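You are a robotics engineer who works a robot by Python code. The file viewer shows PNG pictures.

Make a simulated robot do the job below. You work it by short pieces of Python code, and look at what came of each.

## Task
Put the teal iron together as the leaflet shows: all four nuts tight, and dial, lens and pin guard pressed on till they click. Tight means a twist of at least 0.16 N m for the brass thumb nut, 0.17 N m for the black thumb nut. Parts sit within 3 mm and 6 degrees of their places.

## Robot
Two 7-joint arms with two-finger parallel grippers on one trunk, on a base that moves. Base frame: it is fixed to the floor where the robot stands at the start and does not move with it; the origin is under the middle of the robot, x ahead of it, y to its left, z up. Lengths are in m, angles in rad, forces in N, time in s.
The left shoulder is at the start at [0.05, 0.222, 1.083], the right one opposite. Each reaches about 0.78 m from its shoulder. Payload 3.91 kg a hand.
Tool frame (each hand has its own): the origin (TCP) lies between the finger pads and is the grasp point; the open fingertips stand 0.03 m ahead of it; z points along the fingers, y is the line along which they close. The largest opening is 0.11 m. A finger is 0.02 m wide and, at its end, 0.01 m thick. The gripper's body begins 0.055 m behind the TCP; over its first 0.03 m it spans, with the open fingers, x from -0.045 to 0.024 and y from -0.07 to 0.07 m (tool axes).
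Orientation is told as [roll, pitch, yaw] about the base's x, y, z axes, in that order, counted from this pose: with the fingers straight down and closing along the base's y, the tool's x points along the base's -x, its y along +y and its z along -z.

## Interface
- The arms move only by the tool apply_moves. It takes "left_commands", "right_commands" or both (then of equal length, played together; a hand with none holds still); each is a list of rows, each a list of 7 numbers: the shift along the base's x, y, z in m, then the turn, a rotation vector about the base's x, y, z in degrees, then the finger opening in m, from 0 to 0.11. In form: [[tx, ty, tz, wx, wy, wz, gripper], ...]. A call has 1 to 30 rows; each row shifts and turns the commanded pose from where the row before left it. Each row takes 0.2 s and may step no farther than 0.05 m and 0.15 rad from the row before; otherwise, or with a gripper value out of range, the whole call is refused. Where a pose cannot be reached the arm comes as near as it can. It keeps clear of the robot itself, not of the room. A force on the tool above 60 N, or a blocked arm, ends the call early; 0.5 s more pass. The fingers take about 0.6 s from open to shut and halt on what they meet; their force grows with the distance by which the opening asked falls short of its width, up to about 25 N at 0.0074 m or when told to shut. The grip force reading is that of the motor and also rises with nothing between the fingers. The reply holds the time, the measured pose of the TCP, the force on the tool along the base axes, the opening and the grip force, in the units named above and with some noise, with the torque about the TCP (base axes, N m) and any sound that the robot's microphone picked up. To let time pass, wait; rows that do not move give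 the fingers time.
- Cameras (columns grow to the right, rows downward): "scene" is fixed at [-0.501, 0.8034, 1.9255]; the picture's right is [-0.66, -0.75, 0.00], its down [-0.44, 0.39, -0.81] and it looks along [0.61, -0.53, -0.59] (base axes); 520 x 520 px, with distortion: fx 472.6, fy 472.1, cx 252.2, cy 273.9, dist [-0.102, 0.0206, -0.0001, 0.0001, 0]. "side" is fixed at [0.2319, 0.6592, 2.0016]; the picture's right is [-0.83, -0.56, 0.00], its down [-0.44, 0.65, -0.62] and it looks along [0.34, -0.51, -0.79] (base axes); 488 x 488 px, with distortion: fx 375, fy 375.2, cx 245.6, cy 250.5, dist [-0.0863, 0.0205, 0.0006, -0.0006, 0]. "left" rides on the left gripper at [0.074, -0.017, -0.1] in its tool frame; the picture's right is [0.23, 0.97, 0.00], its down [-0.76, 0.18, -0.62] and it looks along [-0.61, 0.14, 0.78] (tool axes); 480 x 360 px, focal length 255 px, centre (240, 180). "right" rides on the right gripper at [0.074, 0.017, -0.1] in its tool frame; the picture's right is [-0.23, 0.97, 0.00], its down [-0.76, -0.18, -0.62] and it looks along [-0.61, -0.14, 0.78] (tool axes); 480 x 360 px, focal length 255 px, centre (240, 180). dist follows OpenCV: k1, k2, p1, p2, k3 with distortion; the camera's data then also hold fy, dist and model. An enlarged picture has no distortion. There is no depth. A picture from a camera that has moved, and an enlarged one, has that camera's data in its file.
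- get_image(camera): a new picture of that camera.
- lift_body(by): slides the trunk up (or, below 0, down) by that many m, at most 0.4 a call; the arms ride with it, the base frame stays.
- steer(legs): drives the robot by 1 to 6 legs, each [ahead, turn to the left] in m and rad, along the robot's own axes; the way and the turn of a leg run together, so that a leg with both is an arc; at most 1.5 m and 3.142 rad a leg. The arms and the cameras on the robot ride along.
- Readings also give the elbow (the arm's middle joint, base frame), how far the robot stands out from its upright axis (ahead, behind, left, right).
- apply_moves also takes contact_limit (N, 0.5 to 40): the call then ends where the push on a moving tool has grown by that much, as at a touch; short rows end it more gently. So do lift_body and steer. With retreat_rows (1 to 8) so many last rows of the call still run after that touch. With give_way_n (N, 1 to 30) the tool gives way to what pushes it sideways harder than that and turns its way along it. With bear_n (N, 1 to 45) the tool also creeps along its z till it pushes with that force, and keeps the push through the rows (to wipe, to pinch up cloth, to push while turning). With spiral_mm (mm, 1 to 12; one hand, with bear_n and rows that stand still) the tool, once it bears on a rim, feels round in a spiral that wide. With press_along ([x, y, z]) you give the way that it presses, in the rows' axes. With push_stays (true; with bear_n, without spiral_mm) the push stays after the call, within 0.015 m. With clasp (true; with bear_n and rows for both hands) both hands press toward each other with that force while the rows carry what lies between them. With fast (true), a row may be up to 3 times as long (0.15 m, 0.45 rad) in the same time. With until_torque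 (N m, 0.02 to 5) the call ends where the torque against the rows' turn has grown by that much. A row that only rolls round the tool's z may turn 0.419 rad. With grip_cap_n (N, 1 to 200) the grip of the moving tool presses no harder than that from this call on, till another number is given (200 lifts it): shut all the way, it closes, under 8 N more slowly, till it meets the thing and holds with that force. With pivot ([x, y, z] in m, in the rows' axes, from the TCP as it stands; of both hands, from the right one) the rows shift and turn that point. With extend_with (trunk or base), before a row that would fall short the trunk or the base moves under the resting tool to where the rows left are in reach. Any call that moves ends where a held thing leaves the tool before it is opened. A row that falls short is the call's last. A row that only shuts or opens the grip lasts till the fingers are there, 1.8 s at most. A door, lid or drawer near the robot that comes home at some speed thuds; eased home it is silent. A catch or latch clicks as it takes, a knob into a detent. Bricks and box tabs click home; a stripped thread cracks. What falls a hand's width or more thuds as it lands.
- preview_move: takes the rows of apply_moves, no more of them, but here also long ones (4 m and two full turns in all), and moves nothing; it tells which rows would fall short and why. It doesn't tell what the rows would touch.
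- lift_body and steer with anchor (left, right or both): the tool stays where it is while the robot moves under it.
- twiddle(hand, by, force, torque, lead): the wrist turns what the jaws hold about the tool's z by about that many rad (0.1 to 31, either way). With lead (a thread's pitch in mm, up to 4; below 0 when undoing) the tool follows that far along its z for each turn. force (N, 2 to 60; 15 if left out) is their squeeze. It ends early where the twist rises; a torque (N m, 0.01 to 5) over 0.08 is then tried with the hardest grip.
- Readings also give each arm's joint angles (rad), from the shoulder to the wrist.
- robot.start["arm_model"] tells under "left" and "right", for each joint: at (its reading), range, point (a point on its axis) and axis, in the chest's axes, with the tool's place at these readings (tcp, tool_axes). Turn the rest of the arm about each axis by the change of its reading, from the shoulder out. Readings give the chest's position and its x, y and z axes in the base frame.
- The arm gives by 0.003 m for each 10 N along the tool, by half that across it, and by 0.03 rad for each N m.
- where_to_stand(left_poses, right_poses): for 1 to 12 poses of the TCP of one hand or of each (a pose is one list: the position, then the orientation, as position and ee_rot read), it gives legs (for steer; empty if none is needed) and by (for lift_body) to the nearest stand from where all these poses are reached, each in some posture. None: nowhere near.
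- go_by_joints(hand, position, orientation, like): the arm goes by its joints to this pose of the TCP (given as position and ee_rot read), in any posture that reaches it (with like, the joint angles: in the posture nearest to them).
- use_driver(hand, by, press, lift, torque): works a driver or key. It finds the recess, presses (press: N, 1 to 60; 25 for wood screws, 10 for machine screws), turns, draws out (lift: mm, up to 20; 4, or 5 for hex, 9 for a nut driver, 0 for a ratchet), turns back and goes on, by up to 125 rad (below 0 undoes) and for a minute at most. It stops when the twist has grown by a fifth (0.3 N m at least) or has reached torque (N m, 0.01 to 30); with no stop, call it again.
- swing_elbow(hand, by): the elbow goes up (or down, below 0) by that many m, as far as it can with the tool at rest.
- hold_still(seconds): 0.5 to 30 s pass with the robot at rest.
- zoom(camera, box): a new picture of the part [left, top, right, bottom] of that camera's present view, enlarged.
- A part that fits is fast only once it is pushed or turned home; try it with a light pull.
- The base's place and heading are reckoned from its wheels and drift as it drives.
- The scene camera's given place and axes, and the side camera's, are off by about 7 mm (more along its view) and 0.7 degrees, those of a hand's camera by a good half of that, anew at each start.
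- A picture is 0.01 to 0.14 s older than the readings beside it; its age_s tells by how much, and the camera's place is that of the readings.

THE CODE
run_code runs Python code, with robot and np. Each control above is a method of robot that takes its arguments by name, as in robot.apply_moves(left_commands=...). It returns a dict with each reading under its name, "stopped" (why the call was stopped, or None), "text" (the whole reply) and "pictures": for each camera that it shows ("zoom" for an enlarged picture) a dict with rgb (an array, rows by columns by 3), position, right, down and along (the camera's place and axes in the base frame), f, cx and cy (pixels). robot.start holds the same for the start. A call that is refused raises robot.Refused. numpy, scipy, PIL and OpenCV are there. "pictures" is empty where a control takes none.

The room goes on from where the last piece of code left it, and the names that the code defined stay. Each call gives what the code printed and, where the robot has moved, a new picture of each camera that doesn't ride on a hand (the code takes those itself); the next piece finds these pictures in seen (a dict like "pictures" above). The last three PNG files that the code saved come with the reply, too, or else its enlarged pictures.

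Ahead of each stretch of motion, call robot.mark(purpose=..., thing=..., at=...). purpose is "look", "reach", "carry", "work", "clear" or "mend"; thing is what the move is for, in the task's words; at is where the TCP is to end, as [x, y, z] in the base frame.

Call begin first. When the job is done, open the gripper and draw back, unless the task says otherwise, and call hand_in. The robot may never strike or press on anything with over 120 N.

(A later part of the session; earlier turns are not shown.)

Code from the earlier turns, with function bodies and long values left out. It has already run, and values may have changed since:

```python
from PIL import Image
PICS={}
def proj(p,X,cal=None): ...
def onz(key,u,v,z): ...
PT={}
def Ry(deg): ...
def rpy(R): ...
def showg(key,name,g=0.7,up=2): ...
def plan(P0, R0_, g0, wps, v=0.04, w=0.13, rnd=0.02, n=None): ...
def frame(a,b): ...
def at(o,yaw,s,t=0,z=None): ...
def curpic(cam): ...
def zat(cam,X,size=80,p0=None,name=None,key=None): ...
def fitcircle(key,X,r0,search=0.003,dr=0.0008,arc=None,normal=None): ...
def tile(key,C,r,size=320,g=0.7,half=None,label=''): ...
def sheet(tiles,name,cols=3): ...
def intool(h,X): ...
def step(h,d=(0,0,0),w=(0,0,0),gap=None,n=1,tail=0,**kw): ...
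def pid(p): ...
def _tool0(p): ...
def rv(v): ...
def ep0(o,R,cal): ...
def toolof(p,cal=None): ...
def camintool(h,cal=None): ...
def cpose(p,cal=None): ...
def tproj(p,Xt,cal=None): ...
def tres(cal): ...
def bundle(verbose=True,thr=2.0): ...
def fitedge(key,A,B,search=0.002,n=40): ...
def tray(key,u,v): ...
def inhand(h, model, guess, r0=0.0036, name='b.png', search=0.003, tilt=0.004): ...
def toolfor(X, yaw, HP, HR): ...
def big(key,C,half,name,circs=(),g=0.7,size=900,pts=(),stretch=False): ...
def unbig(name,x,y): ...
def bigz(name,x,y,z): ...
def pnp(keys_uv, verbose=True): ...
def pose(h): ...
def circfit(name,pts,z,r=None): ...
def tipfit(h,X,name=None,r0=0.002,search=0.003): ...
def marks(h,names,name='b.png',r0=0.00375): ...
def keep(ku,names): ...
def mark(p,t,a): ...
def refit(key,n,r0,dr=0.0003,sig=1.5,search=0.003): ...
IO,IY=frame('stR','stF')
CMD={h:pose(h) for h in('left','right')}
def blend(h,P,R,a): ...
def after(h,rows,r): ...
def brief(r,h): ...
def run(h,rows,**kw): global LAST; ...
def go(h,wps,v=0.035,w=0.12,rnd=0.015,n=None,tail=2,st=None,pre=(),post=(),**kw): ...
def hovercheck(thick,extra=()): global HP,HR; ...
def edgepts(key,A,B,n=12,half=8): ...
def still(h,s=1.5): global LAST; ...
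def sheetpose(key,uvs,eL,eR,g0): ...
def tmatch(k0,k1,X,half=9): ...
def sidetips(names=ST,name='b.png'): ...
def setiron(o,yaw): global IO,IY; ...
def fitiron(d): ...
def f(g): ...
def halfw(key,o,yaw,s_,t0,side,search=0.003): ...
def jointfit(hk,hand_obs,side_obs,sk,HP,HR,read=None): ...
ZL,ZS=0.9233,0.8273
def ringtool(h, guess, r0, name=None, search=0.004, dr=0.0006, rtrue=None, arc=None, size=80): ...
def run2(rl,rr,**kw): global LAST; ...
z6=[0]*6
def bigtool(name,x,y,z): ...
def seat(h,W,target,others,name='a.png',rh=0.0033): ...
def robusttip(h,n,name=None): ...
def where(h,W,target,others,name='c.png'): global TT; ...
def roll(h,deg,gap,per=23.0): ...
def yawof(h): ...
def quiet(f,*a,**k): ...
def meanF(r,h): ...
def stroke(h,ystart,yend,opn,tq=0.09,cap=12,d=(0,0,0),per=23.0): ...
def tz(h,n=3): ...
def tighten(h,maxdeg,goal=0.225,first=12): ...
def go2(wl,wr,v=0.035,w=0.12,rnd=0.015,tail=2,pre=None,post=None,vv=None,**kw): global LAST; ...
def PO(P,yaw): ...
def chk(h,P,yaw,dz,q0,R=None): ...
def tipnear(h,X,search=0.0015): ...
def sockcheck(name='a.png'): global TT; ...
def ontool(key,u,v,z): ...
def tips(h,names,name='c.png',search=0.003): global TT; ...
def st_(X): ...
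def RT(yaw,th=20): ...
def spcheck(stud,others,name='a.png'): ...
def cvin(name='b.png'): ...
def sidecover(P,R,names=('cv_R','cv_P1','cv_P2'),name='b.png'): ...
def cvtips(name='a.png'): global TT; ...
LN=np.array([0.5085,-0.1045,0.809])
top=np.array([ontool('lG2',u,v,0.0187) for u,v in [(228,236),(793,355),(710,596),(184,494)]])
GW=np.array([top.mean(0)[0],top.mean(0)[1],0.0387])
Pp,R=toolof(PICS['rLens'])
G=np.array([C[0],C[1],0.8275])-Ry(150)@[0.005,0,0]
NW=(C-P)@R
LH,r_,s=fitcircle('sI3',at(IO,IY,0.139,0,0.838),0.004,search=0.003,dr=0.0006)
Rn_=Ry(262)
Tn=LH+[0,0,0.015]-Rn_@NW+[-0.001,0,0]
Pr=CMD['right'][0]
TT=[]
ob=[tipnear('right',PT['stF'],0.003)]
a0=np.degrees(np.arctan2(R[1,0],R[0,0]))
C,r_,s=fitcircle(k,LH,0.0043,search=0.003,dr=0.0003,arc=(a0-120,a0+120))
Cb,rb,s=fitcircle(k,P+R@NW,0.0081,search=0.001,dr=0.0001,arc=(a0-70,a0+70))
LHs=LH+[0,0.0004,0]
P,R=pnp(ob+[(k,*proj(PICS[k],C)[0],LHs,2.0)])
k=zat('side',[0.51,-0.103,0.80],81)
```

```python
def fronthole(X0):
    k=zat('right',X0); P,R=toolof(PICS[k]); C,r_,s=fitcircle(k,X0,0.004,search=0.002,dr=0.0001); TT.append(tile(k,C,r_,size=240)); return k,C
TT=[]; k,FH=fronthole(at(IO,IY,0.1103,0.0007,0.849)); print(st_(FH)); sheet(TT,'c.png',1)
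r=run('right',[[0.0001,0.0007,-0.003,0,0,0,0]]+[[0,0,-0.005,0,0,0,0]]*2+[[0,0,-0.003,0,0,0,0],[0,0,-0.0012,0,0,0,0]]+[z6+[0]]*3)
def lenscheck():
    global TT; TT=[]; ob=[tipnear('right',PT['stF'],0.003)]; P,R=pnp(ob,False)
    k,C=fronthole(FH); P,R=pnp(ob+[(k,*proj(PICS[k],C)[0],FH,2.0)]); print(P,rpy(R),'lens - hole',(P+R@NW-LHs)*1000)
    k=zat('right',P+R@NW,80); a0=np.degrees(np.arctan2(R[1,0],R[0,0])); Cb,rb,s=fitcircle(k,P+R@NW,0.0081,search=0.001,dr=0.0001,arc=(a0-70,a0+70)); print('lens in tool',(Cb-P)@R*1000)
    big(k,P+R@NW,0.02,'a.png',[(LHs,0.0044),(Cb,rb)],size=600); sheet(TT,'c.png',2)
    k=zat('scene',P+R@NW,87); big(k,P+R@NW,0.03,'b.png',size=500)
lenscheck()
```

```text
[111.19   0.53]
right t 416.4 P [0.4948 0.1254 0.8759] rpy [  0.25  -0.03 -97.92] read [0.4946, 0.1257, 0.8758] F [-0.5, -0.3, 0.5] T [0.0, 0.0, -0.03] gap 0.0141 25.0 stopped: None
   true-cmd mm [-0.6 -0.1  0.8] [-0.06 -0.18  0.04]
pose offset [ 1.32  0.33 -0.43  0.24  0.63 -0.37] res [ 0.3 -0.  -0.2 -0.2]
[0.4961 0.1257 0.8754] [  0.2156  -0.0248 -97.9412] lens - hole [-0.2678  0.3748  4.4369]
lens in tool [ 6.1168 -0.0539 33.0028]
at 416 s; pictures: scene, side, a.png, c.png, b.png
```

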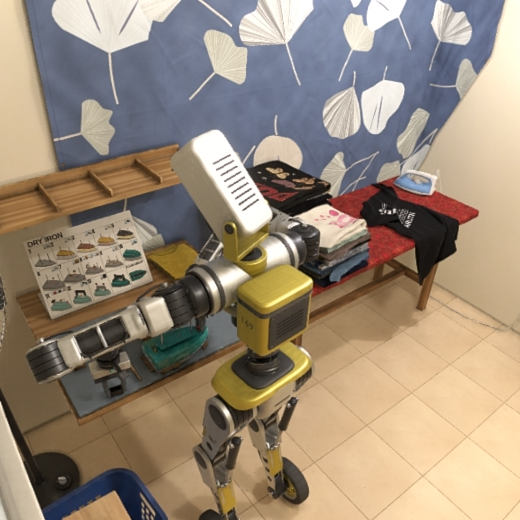

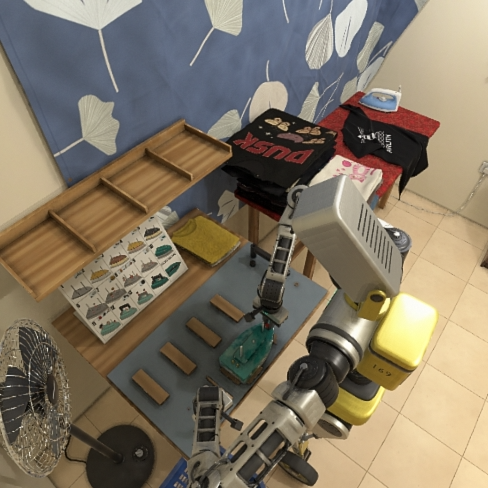

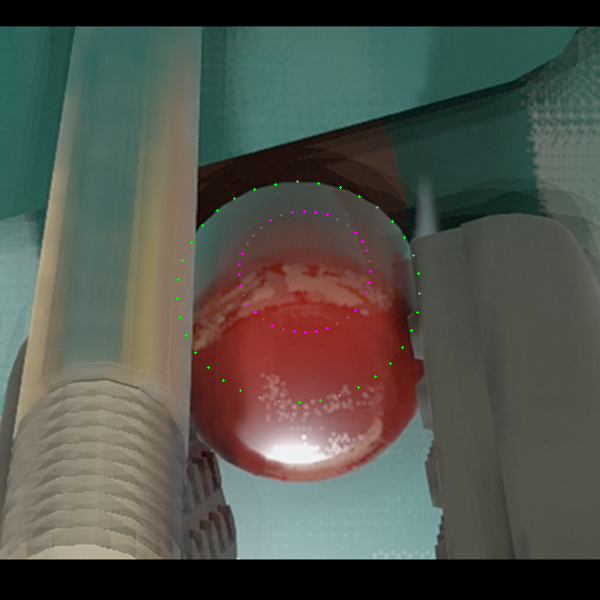

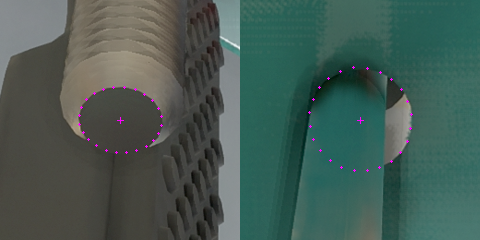

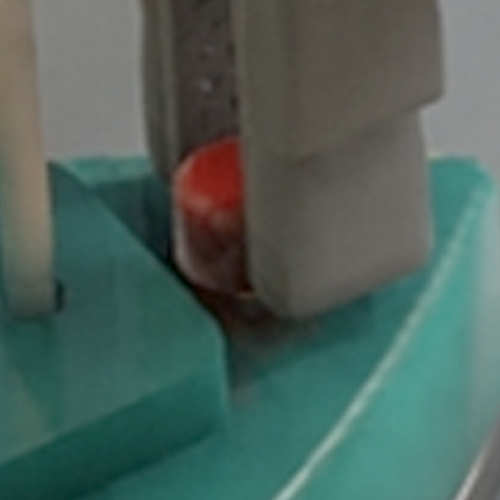

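```python
mark('work','lens',[0.4963,0.1253,0.871])
r=run('right',[[0.00025,-0.00045,-0.0003,0,0,0,0],z6+[0]]+[[0,0,-0.001,0,0,0,0]]*7,contact_limit=6)
lenscheck()
```

```text
right t 418.5 P [0.4949 0.1248 0.8715] rpy [  0.25  -0.06 -97.93] read [0.4955, 0.126, 0.8713] F [-1.6, -1.1, 5.5] T [0.03, 0.04, 0.02] gap 0.0141 24.5 stopped: None
    ['heard: snap']
   true-cmd mm [-0.7 -0.1  3.5] [-0.07 -0.12  0.03]
pose offset [ 1.59 -0.06 -0.63  0.18  1.36 -0.48] res [ 0.5 -0.1 -0.4 -0. ]
[0.4965 0.1248 0.8709] [  0.1669  -0.0606 -97.9531] lens - hole [ 0.0518 -0.575  -0.1347]
lens in tool [ 6.0494 -0.1113 33.0025]
at 419 s; pictures: scene, side, a.png, c.png, b.png
```

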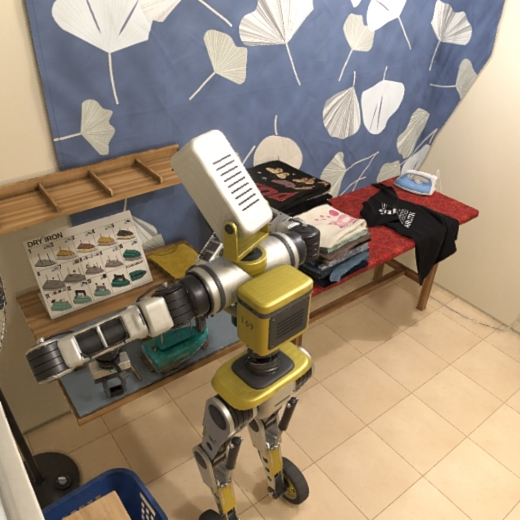

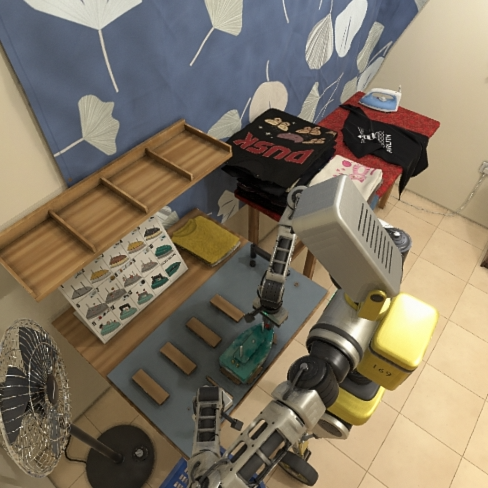

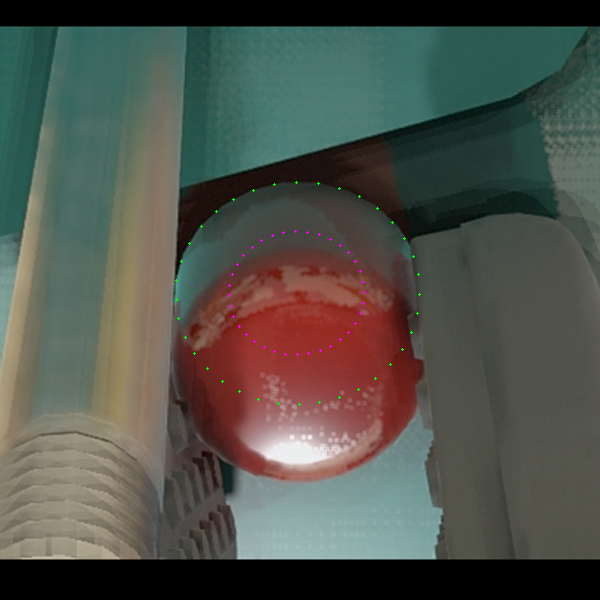

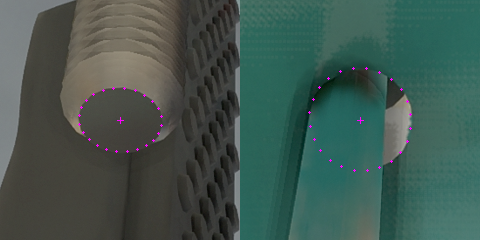

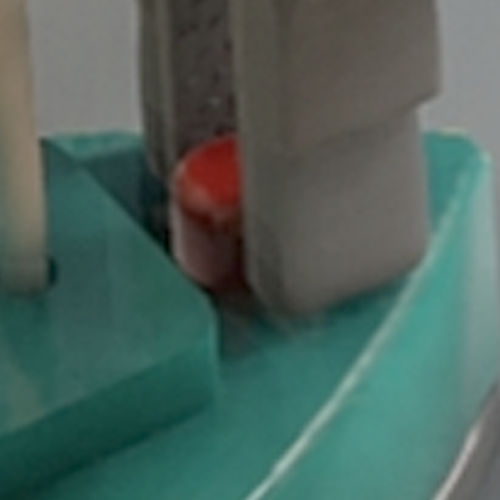

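```python
def edgeintool():
    P,R=pose('right'); k=zat('right',FH); P,R=toolof(PICS[k]); X=P+R@FHt; C,r_,s=fitcircle(k,X,0.004,search=0.002,dr=0.0001); return (C-P)@R
P,R=pose('right'); FHt=(FH-P)@R; e0=edgeintool(); k0=zat('right',P+R@NW,120)
r=run('right',[[0,0,0.0015,0,0,0,0]]*3+[z6+[0]]*3)
print([l for l in r['text'].split('\n') if 'mean' in l or 'force' in l])
e1=edgeintool(); print('front hole moved in the hand by',(e1-e0)*1000)
P,R=pose('right'); k1=zat('right',P+R@NW,120)
TT=[]; P,R=pnp([tipnear('right',PT['stF'],0.003)]); print(P)
Image.fromarray(np.hstack([PICS[k0]['rgb'],PICS[k1]['rgb']]).astype('uint8')).save('a.png')
```

```text
right t 419.8 P [0.4935 0.1248 0.8729] rpy [  0.26  -0.11 -97.97] read [0.4955, 0.1252, 0.8733] F [-0.9, 1.5, -0.8] T [-0.03, 0.02, 0.02] gap 0.0141 24.6 stopped: None
   true-cmd mm [-1.8 -0.1 -0.5] [-0.1  -0.1  -0.02]
['left_force: [0.2, 0.3, 0.1]', 'left_mean force: [-0.19, 0.17, -0.15]', 'left_grasp_force: 25.1', 'right_force: [-0.9, 1.5, -0.8]', 'right_mean force: [0.13, 0.16, -1.29]', 'right_grasp_force: 24.6']
front hole moved in the hand by [0.145  0.1167 0.0004]
pose offset [ 2.42  0.38 -1.2  -0.51  1.05 -0.7 ] res [ 0.4 -0.3]
[0.4959 0.1252 0.8717]
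at 420 s; pictures: scene, side, a.png
```

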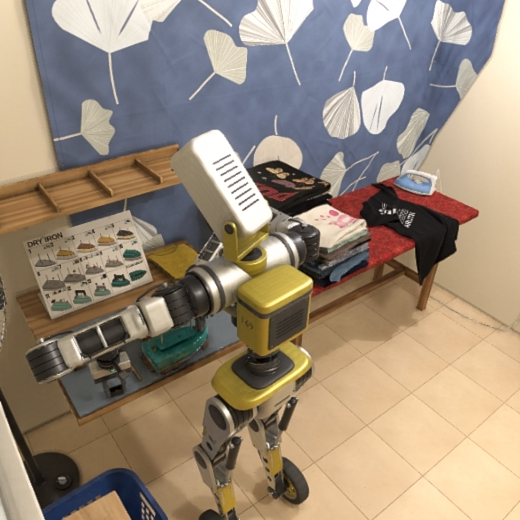

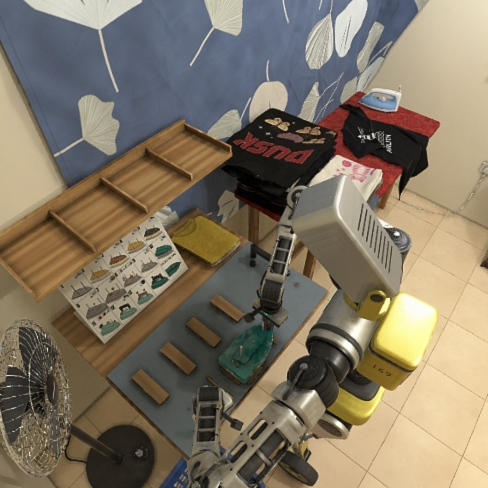

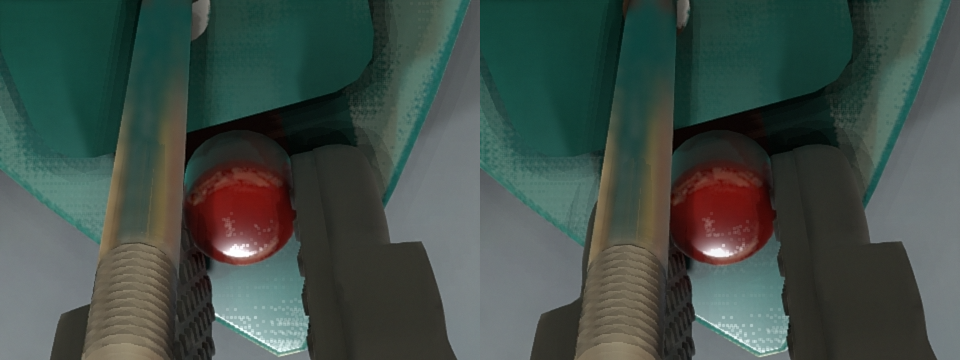

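```python
big('sI3',at(IO,IY,-0.031,0,0.85),0.022,'c.png',size=700)
pins=[]
for t in (0.0101,-0.009):
    C,r_,s=fitcircle('sI3',at(IO,IY,-0.0313,t,0.855),0.0016,search=0.0007,dr=0.0001); pins.append(C); print(st_(C),r_,s)
big('sI3',at(IO,IY,-0.031,0,0.85),0.022,'c.png',[(c,0.0016) for c in pins],size=700)
GT=at(IO,IY,-0.0313,0.0006,0.838); Rg=Ry(IY); Tg=GT+[0,0,0.042]-Rg@GW; print(Tg)
HO,HY=frame('h_near','h_far'); Hm=(PT['h_near']+PT['h_far'])/2; Hh=np.array([Hm[0],Hm[1],0.905]); print(HY,Hh)
Pr=CMD['right'][0]-[0,0,0.0015]; Pl=CMD['left'][0]
r=run('right',[[0,0,-0.0015,0,0,0,0],z6+[0.028]])
Pr=CMD['right'][0]
mark('carry','pin guard (left hand); right hand lets go of the lens and reaches for the handle',Tg-[0,0,0.042])
r=go2([(Pl+[0,0,0.05],None,0),([0.505,0.37,0.93],Ry(-75),0),(Tg+[0,0.004,0.008],Rg,0),(Tg,None,0)],
      [(Pr+[0,-0.003,0.04],None,0.028),([0.53,0.05,0.935],Ry(240),0.034),(Hh+[-0.01,0.01,0.02],Ry(180),0.042),(Hh,Ry(180+HY),0.042)],v=0.036,w=0.14,vv={'left':0.022},tail=3)
PICS['L70']=curpic('left'); showg('L70','a.png'); PICS['R70']=curpic('right'); showg('R70','b.png')
```

```text
[-31.09   9.76] 0.0015143246969641065 9.052953868140545
[-30.46 -10.3 ] 0.0014 9.883746381153815
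[0.5137 0.3049 0.9187]
-6.0130341220276735 [ 0.6677 -0.1265  0.905 ]
right t 420.5 P [0.4946 0.1242 0.8719] rpy [  0.17  -0.12 -97.9 ] read [0.4958, 0.1264, 0.8714] F [-0.2, 0.4, -0.2] T [-0.02, 0.0, 0.01] gap 0.0282 0.2 stopped: None
   true-cmd mm [-0.3 -0.7  0.2] [-0.07  0.02  0.05]
rows 19
left t 424.8 P [0.5122 0.3035 0.9215] rpy [ -0.08   0.07 -95.41] read [0.5116, 0.3061, 0.9204] F [0.4, 0.5, -0.1] T [0.01, 0.0, -0.01] gap 0.0393 24.8 stopped: None
   true-cmd mm [-1.5 -1.4  2.8] [0.07 0.08 0.13]
right t 424.8 P [ 0.6671 -0.1252  0.9038] rpy [ -0.23   0.2  173.9 ] read [0.6695, -0.1263, 0.9031] F [0.4, 0.7, 0.0] T [0.0, -0.01, -0.05] gap 0.0423 0.1 stopped: None
   true-cmd mm [-0.5  1.3 -1.2] [ 0.21 -0.23 -0.08]
at 425 s; pictures: scene, side, c.png, a.png, b.png
```

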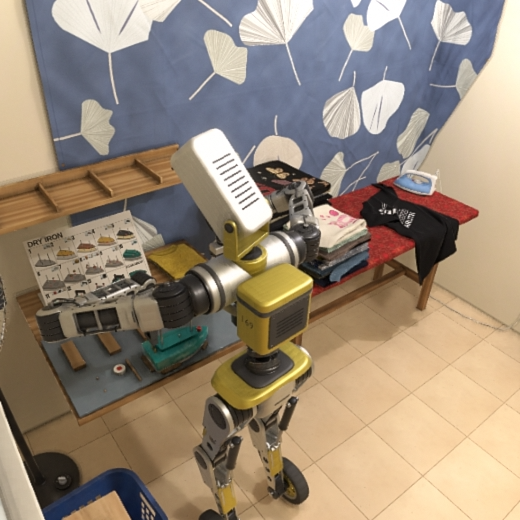

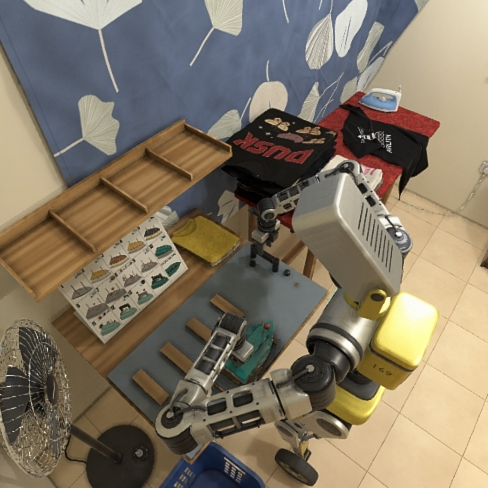

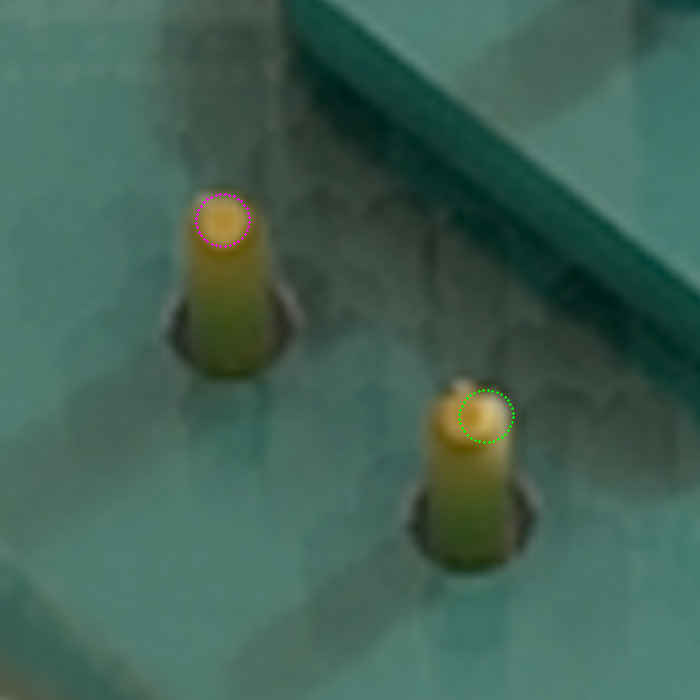

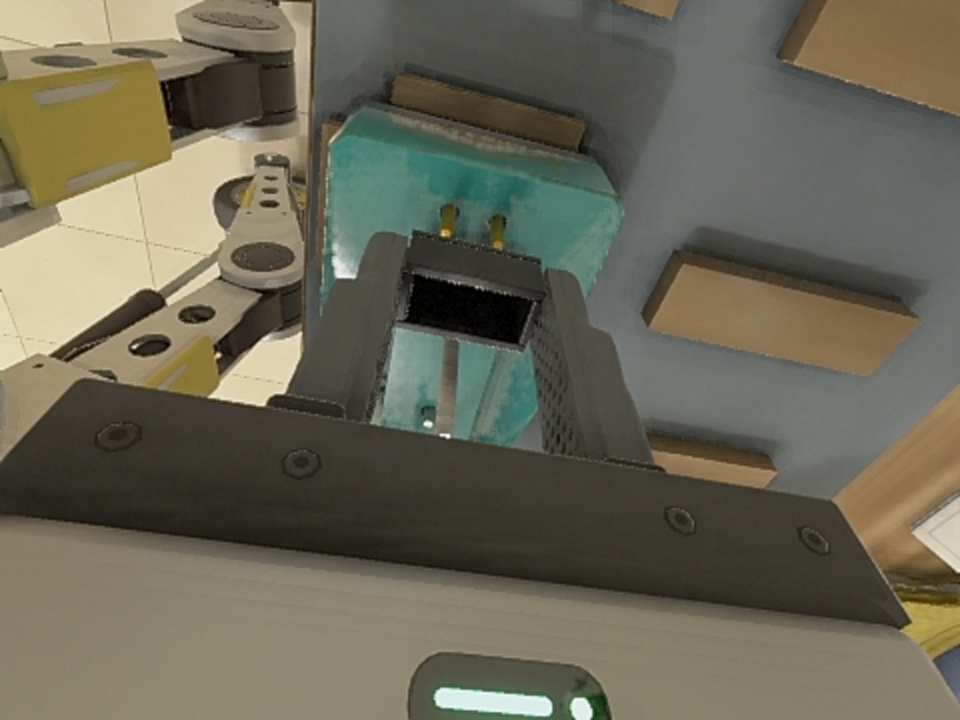

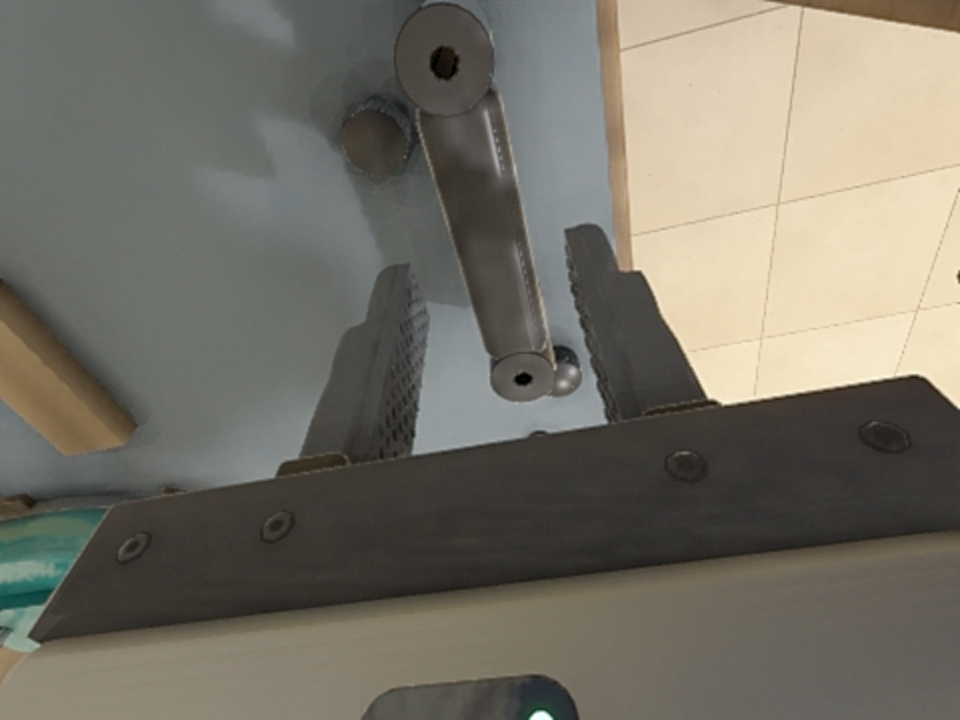

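```python
k=zat('left',GT+[0,0,0.02],100,key='lG3'); showg('lG3','a.png',0.7)
P,R=toolof(PICS['lG3']); print(P,rpy(R))
k=zat('left',at(IO,IY,0.064,0.0007,0.857),80,key='lSh'); showg('lSh','b.png',0.7)
```

```text
[0.5122 0.3035 0.9215] [ -0.0835   0.0659 -95.413 ]
at 425 s; pictures: a.png, b.png
```

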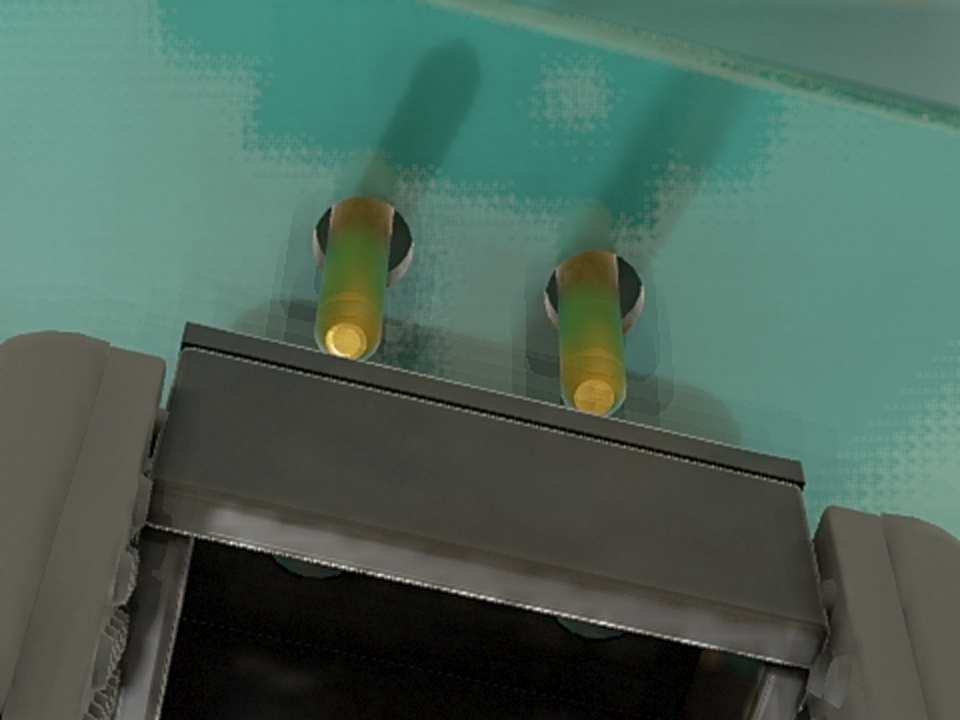

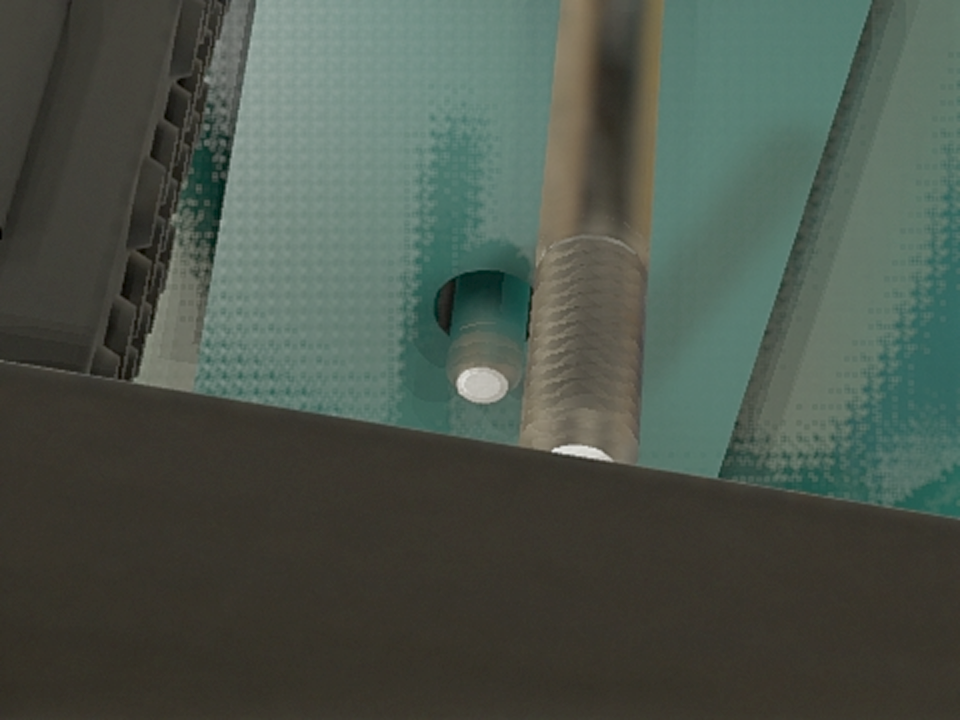

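```python
b1,b2=ontool('lG3',187,322,0.0387),ontool('lG3',803,462,0.0387); print(b1*1000,b2*1000)
GW=np.array([(b1[0]+b2[0])/2-0.011,(b1[1]+b2[1])/2,0.0387]); print(GW*1000)
ob=[('lG3',346/2,341/2,at(IO,IY,-0.0313,-0.0092,0.855),2.0),('lG3',595/2,398/2,at(IO,IY,-0.0313,0.0099,0.855),2.0),('lSh',483/2,385/2,at(IO,IY,0.0639,0.0008,0.857),2.0)]
P,R=pnp(ob); print(P,rpy(R),'guard',st_(P+R@GW),(P+R@GW)[2])
print('pins',st_(onz('lG3',346,341,0.855)),st_(onz('lG3',595,398,0.855)),'holes',st_(onz('lG3',363,244,0.838)),st_(onz('lG3',594,297,0.838)),'stud',st_(onz('lSh',582,467,ZL)))
# cover's rear corners as later marks
for i,t in enumerate((-0.05,0.05)):
    k=zat('left',at(IO,IY,-0.05,t,0.83),80,key='lC%d'%i)
Image.fromarray(np.hstack([PICS['lC0']['rgb'],PICS['lC1']['rgb']]).astype('uint8')).save('a.png')
```

```text
[  8.3154 -19.8451  38.7   ] [ 8.0442 20.3924 38.7   ]
[-2.8202  0.2736 38.7   ]
pose offset [ 0.76  1.24 -0.68  0.91 -0.43 -0.85] res [ 0.7 -0.1  0.5 -0.4 -0.7 -0.3]
[0.513  0.3048 0.9208] [ -0.0639   0.1202 -95.4619] guard [-31.61  -0.13] 0.8821080893266062
pins [-31.23  -9.4 ] [-31.13   9.78] holes [-31.79  -9.06] [-31.8    9.97] stud [0.03 0.16]
at 425 s; pictures: a.png
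```

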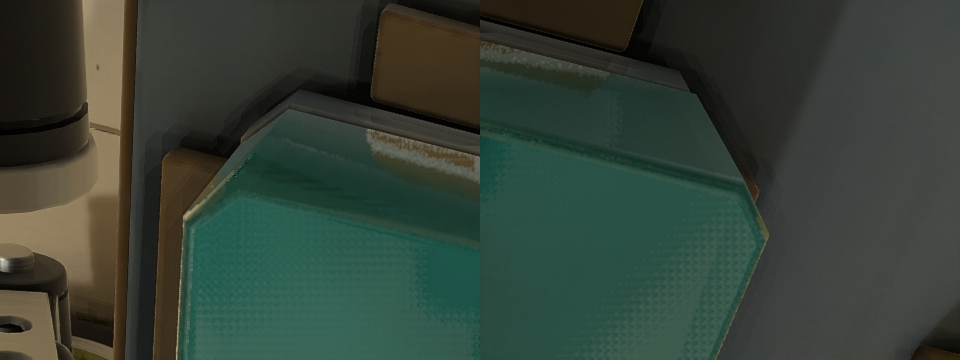

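```python
HOL=[at(IO,IY,-0.0318,-0.00906,0.838),at(IO,IY,-0.0318,0.00997,0.838)]
r=run('left',[[0.0005,-0.0001,-0.004,0,0,0,0]]+[[0,0,-0.007,0,0,0,0]]*2+[[0,0,-0.004,0,0,0,0],[0,0,-0.0015,0,0,0,0]]+[z6+[0]]*3)
def guardcheck():
    k=zat('left',GT+[0,0,0.01],100,key='lG4'); P,R=toolof(PICS[k]); a0=np.degrees(np.arctan2(R[1,0],R[0,0])); ob=[]; cs=[]
    for H in HOL:
        C,r_,s=fitcircle(k,H,0.0038,search=0.003,dr=0.00005,arc=(a0-80,a0+80)); ob.append((k,*proj(PICS[k],C)[0],H,2.0)); cs.append((C,r_))
    big(k,GT+[0,0,0.012],0.028,'a.png',cs,size=800)
    P,R=pnp(ob); print(P,rpy(R),'guard',st_(P+R@GW),(P+R@GW)[2])
guardcheck()
```

```text
left t 426.5 P [0.514  0.3031 0.8966] rpy [ -0.02  -0.05 -95.49] read [0.5127, 0.3035, 0.8958] F [0.0, -0.2, -0.5] T [0.01, -0.02, 0.02] gap 0.0393 25.2 stopped: None
   true-cmd mm [ 0.1 -1.4  0.7] [-0.06  0.01  0.02]
pose offset [-0.11  0.73 -0.36  0.35  0.03 -0.06] res [ 0.1 -0.5 -0.1 -0. ]
[0.5139 0.3038 0.8962] [ -0.0251  -0.0292 -95.4965] guard [-30.66   0.9 ] 0.857498088920096
at 427 s; pictures: scene, side, a.png
```

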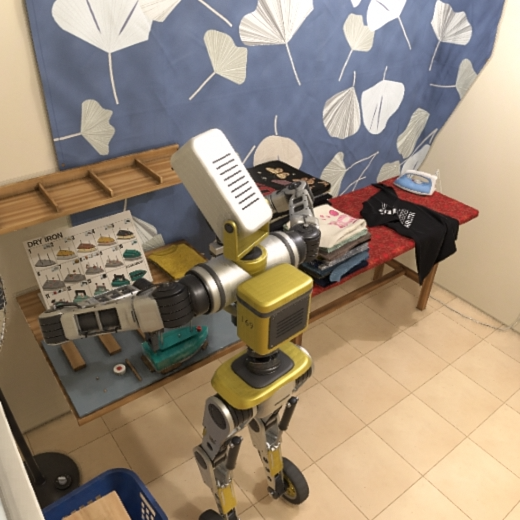

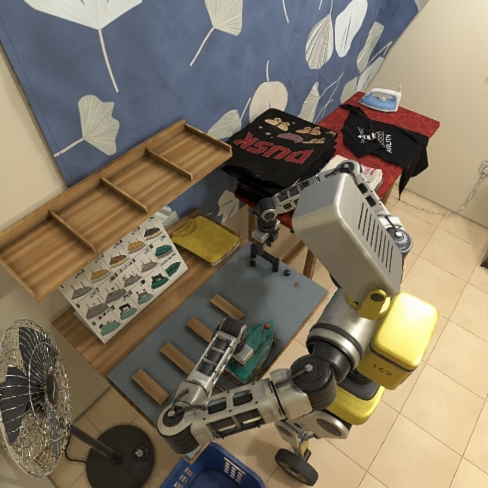

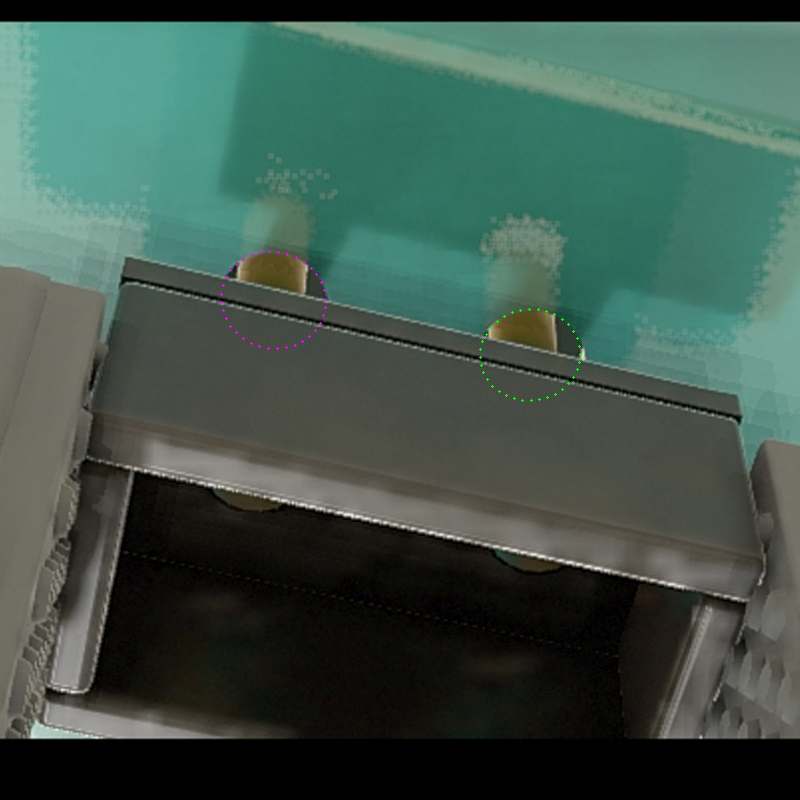

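```python
mark('work','pin guard',[0.5135,0.3046,0.8767])
r=run('left',[[-0.0004,0.0007,-0.0005,0,0,0,0],z6+[0]]+[[0,0,-0.002,0,0,0,0]]*3+[[0,0,-0.004,0,0,0,0]]*2+[[0,0,-0.0015,0,0,0,0]]*6,contact_limit=7)
k=zat('left',GT+[0,0,0.01],120,key='lG5'); showg('lG5','a.png',0.6)
k=zat('scene',GT+[0,0,0.01],87); big(k,GT+[0,0,0.01],0.05,'b.png',size=600)
```

```text
left t 429.5 P [0.5137 0.304  0.8774] rpy [ -0.14  -0.1  -95.36] read [0.5121, 0.3048, 0.8772] F [0.1, -0.4, -0.6] T [-0.03, 0.02, 0.03] gap 0.0393 25.1 stopped: stopped in row 13 (left hand): the force on the tool changed by as much as was asked; the commanded pose now lies on the row's line, as far along as the tool got
    ['heard: snap']
at 430 s; pictures: scene, side, a.png, b.png
```

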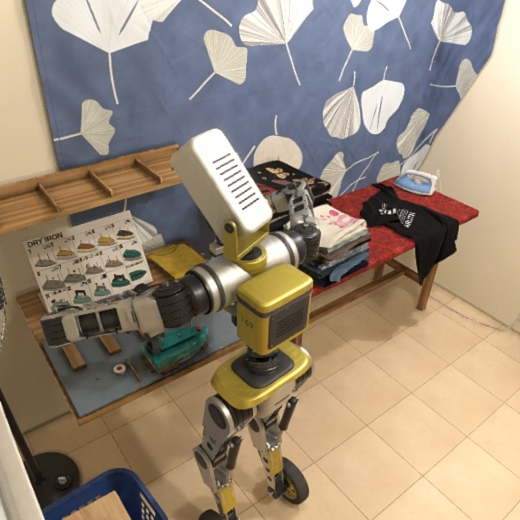

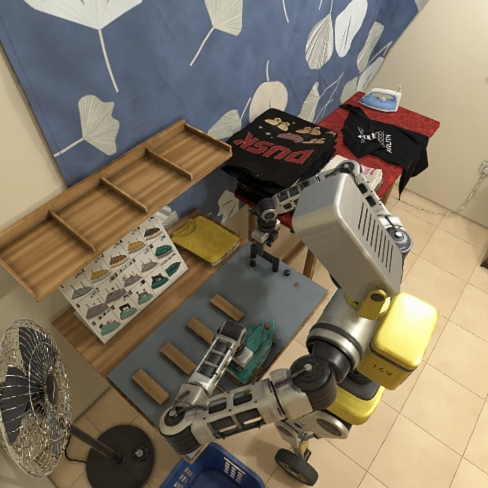

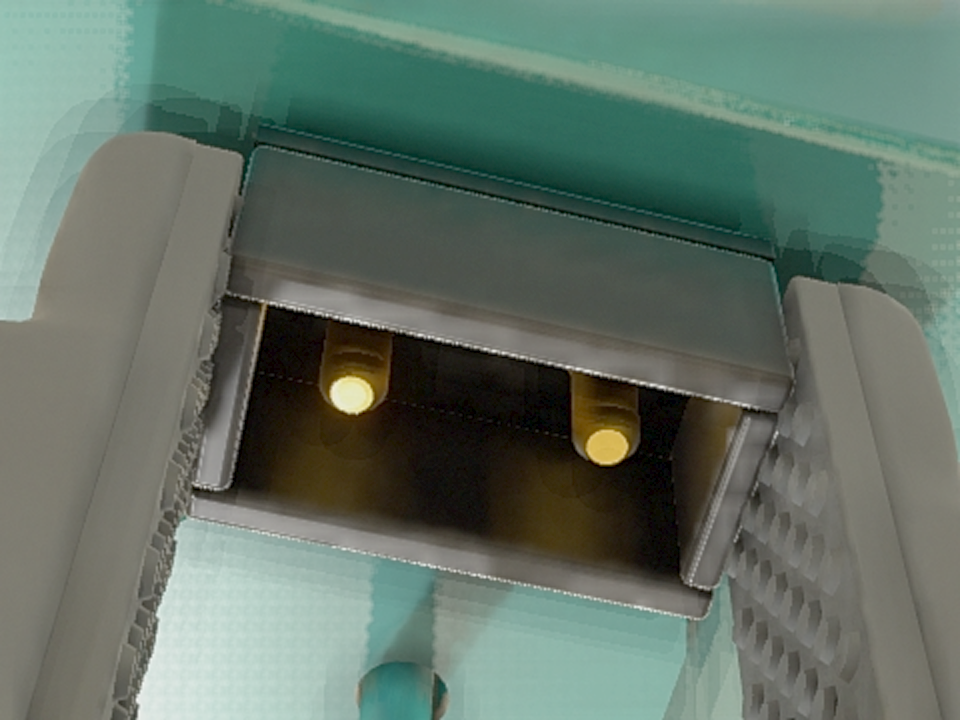

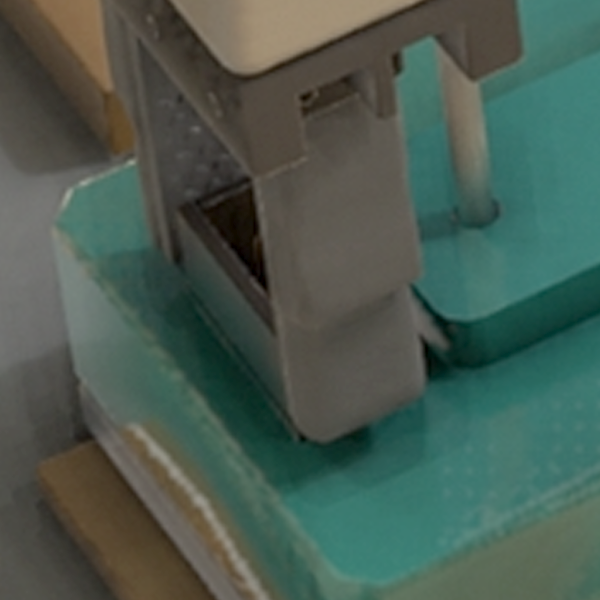

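```python
r=run('left',[[0,0,0.001,0,0,0,0]]*2+[z6+[0]]*3)
print([l for l in r['text'].split('\n') if 'mean' in l])
k=zat('left',GT+[0,0,0.012],120,key='lG6'); showg('lG6','a.png',0.6)
print(PICS['lG5']['cx'],PICS['lG5']['cy'],PICS['lG6']['cx'],PICS['lG6']['cy'])
```

```text
left t 430.6 P [0.5124 0.3036 0.8778] rpy [  0.     0.09 -95.43] read [0.5119, 0.3054, 0.8778] F [-0.2, -0.3, -1.9] T [0.03, -0.02, 0.01] gap 0.0393 24.9 stopped: None
   true-cmd mm [-1.3 -0.4 -1.6] [ 0.18 -0.16 -0.07]
['left_mean force: [0.16, -0.6, -0.83]', 'right_mean force: [-0.17, -0.34, 0.26]']
264.0 324.0 252.0 320.0
at 431 s; pictures: scene, side, a.png
```

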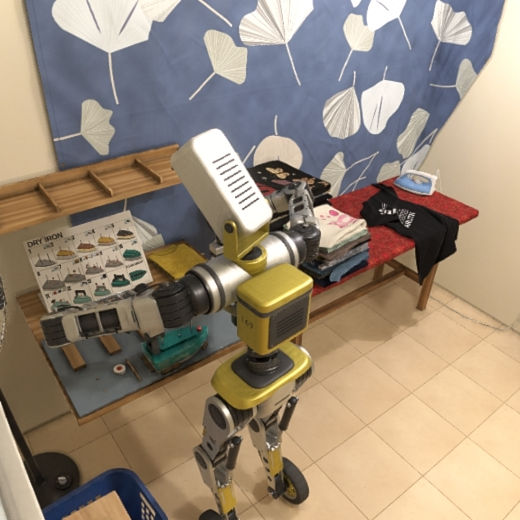

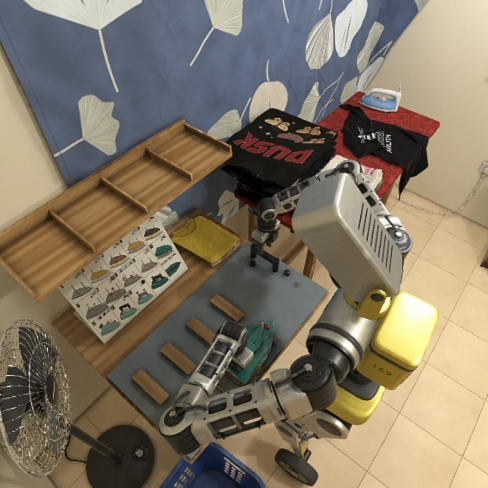

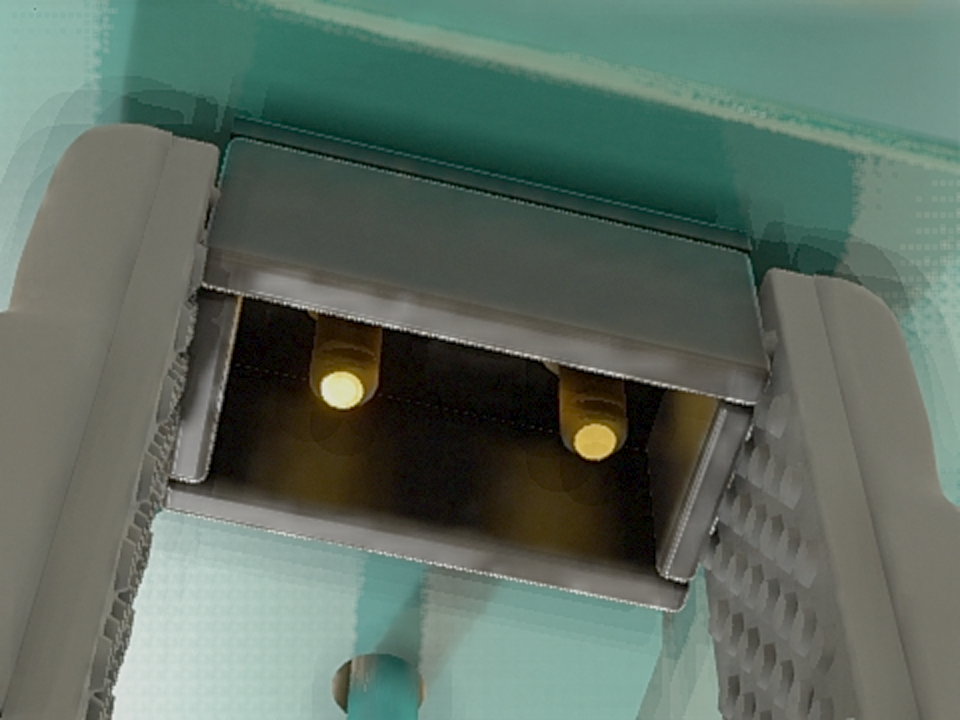

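```python
r=run('left',[[0.0004,0,-0.0015,0,0,0,0],z6+[0.05]])
Pl=CMD['left'][0]; DL=PT['dial']; Hd=np.array([DL[0],DL[1],0.858])
mark('reach','dial',[DL[0],DL[1],0.825])
r=go('left',[(Pl+[0,0.001,0.03],None,0.05),(Hd+[-0.006,-0.02,0.04],Ry(-93),0.052),(Hd,Ry(-92),0.052)],v=0.025,rnd=0.01)
PICS['L71']=curpic('left'); showg('L71','a.png')
k=zat('left',DL,110,key='lD'); C,r_,s=fitcircle(k,DL,0.009,search=0.004,dr=0.001); print(C,r_,s)
P,R=toolof(PICS[k]); a0=np.degrees(np.arctan2(R[1,0],R[0,0]))
Cb,rb,s=fitcircle(k,[C[0],C[1],0.792],0.019,search=0.003,dr=0.001,arc=(a0-80,a0+80)); print(Cb,rb,s)
big(k,DL,0.03,'b.png',[(C,r_),(Cb,rb)],size=800)
```

```text
left t 431.3 P [0.5129 0.3037 0.8781] rpy [ -0.04   0.1  -95.48] read [0.5131, 0.3049, 0.8762] F [0.4, -0.4, 0.0] T [0.02, -0.01, 0.02] gap 0.0503 0.1 stopped: None
   true-cmd mm [-0.9 -0.2  0.6] [ 0.15 -0.08 -0.1 ]
left t 433.6 P [0.5487 0.4163 0.8596] rpy [  0.08  -0.18 -92.41] read [0.5467, 0.4174, 0.8605] F [0.7, 0.2, -0.3] T [0.0, -0.02, 0.01] gap 0.0519 0.1 stopped: None
   true-cmd mm [-0.6  1.   1.6] [-0.18 -0.07 -0.41]
[0.5492 0.4146 0.8063] 0.008917945214444766 10.823307048225498
[0.5494 0.4144 0.792 ] 0.018958659242853036 5.794257500002649
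at 434 s; pictures: scene, side, a.png, b.png
```

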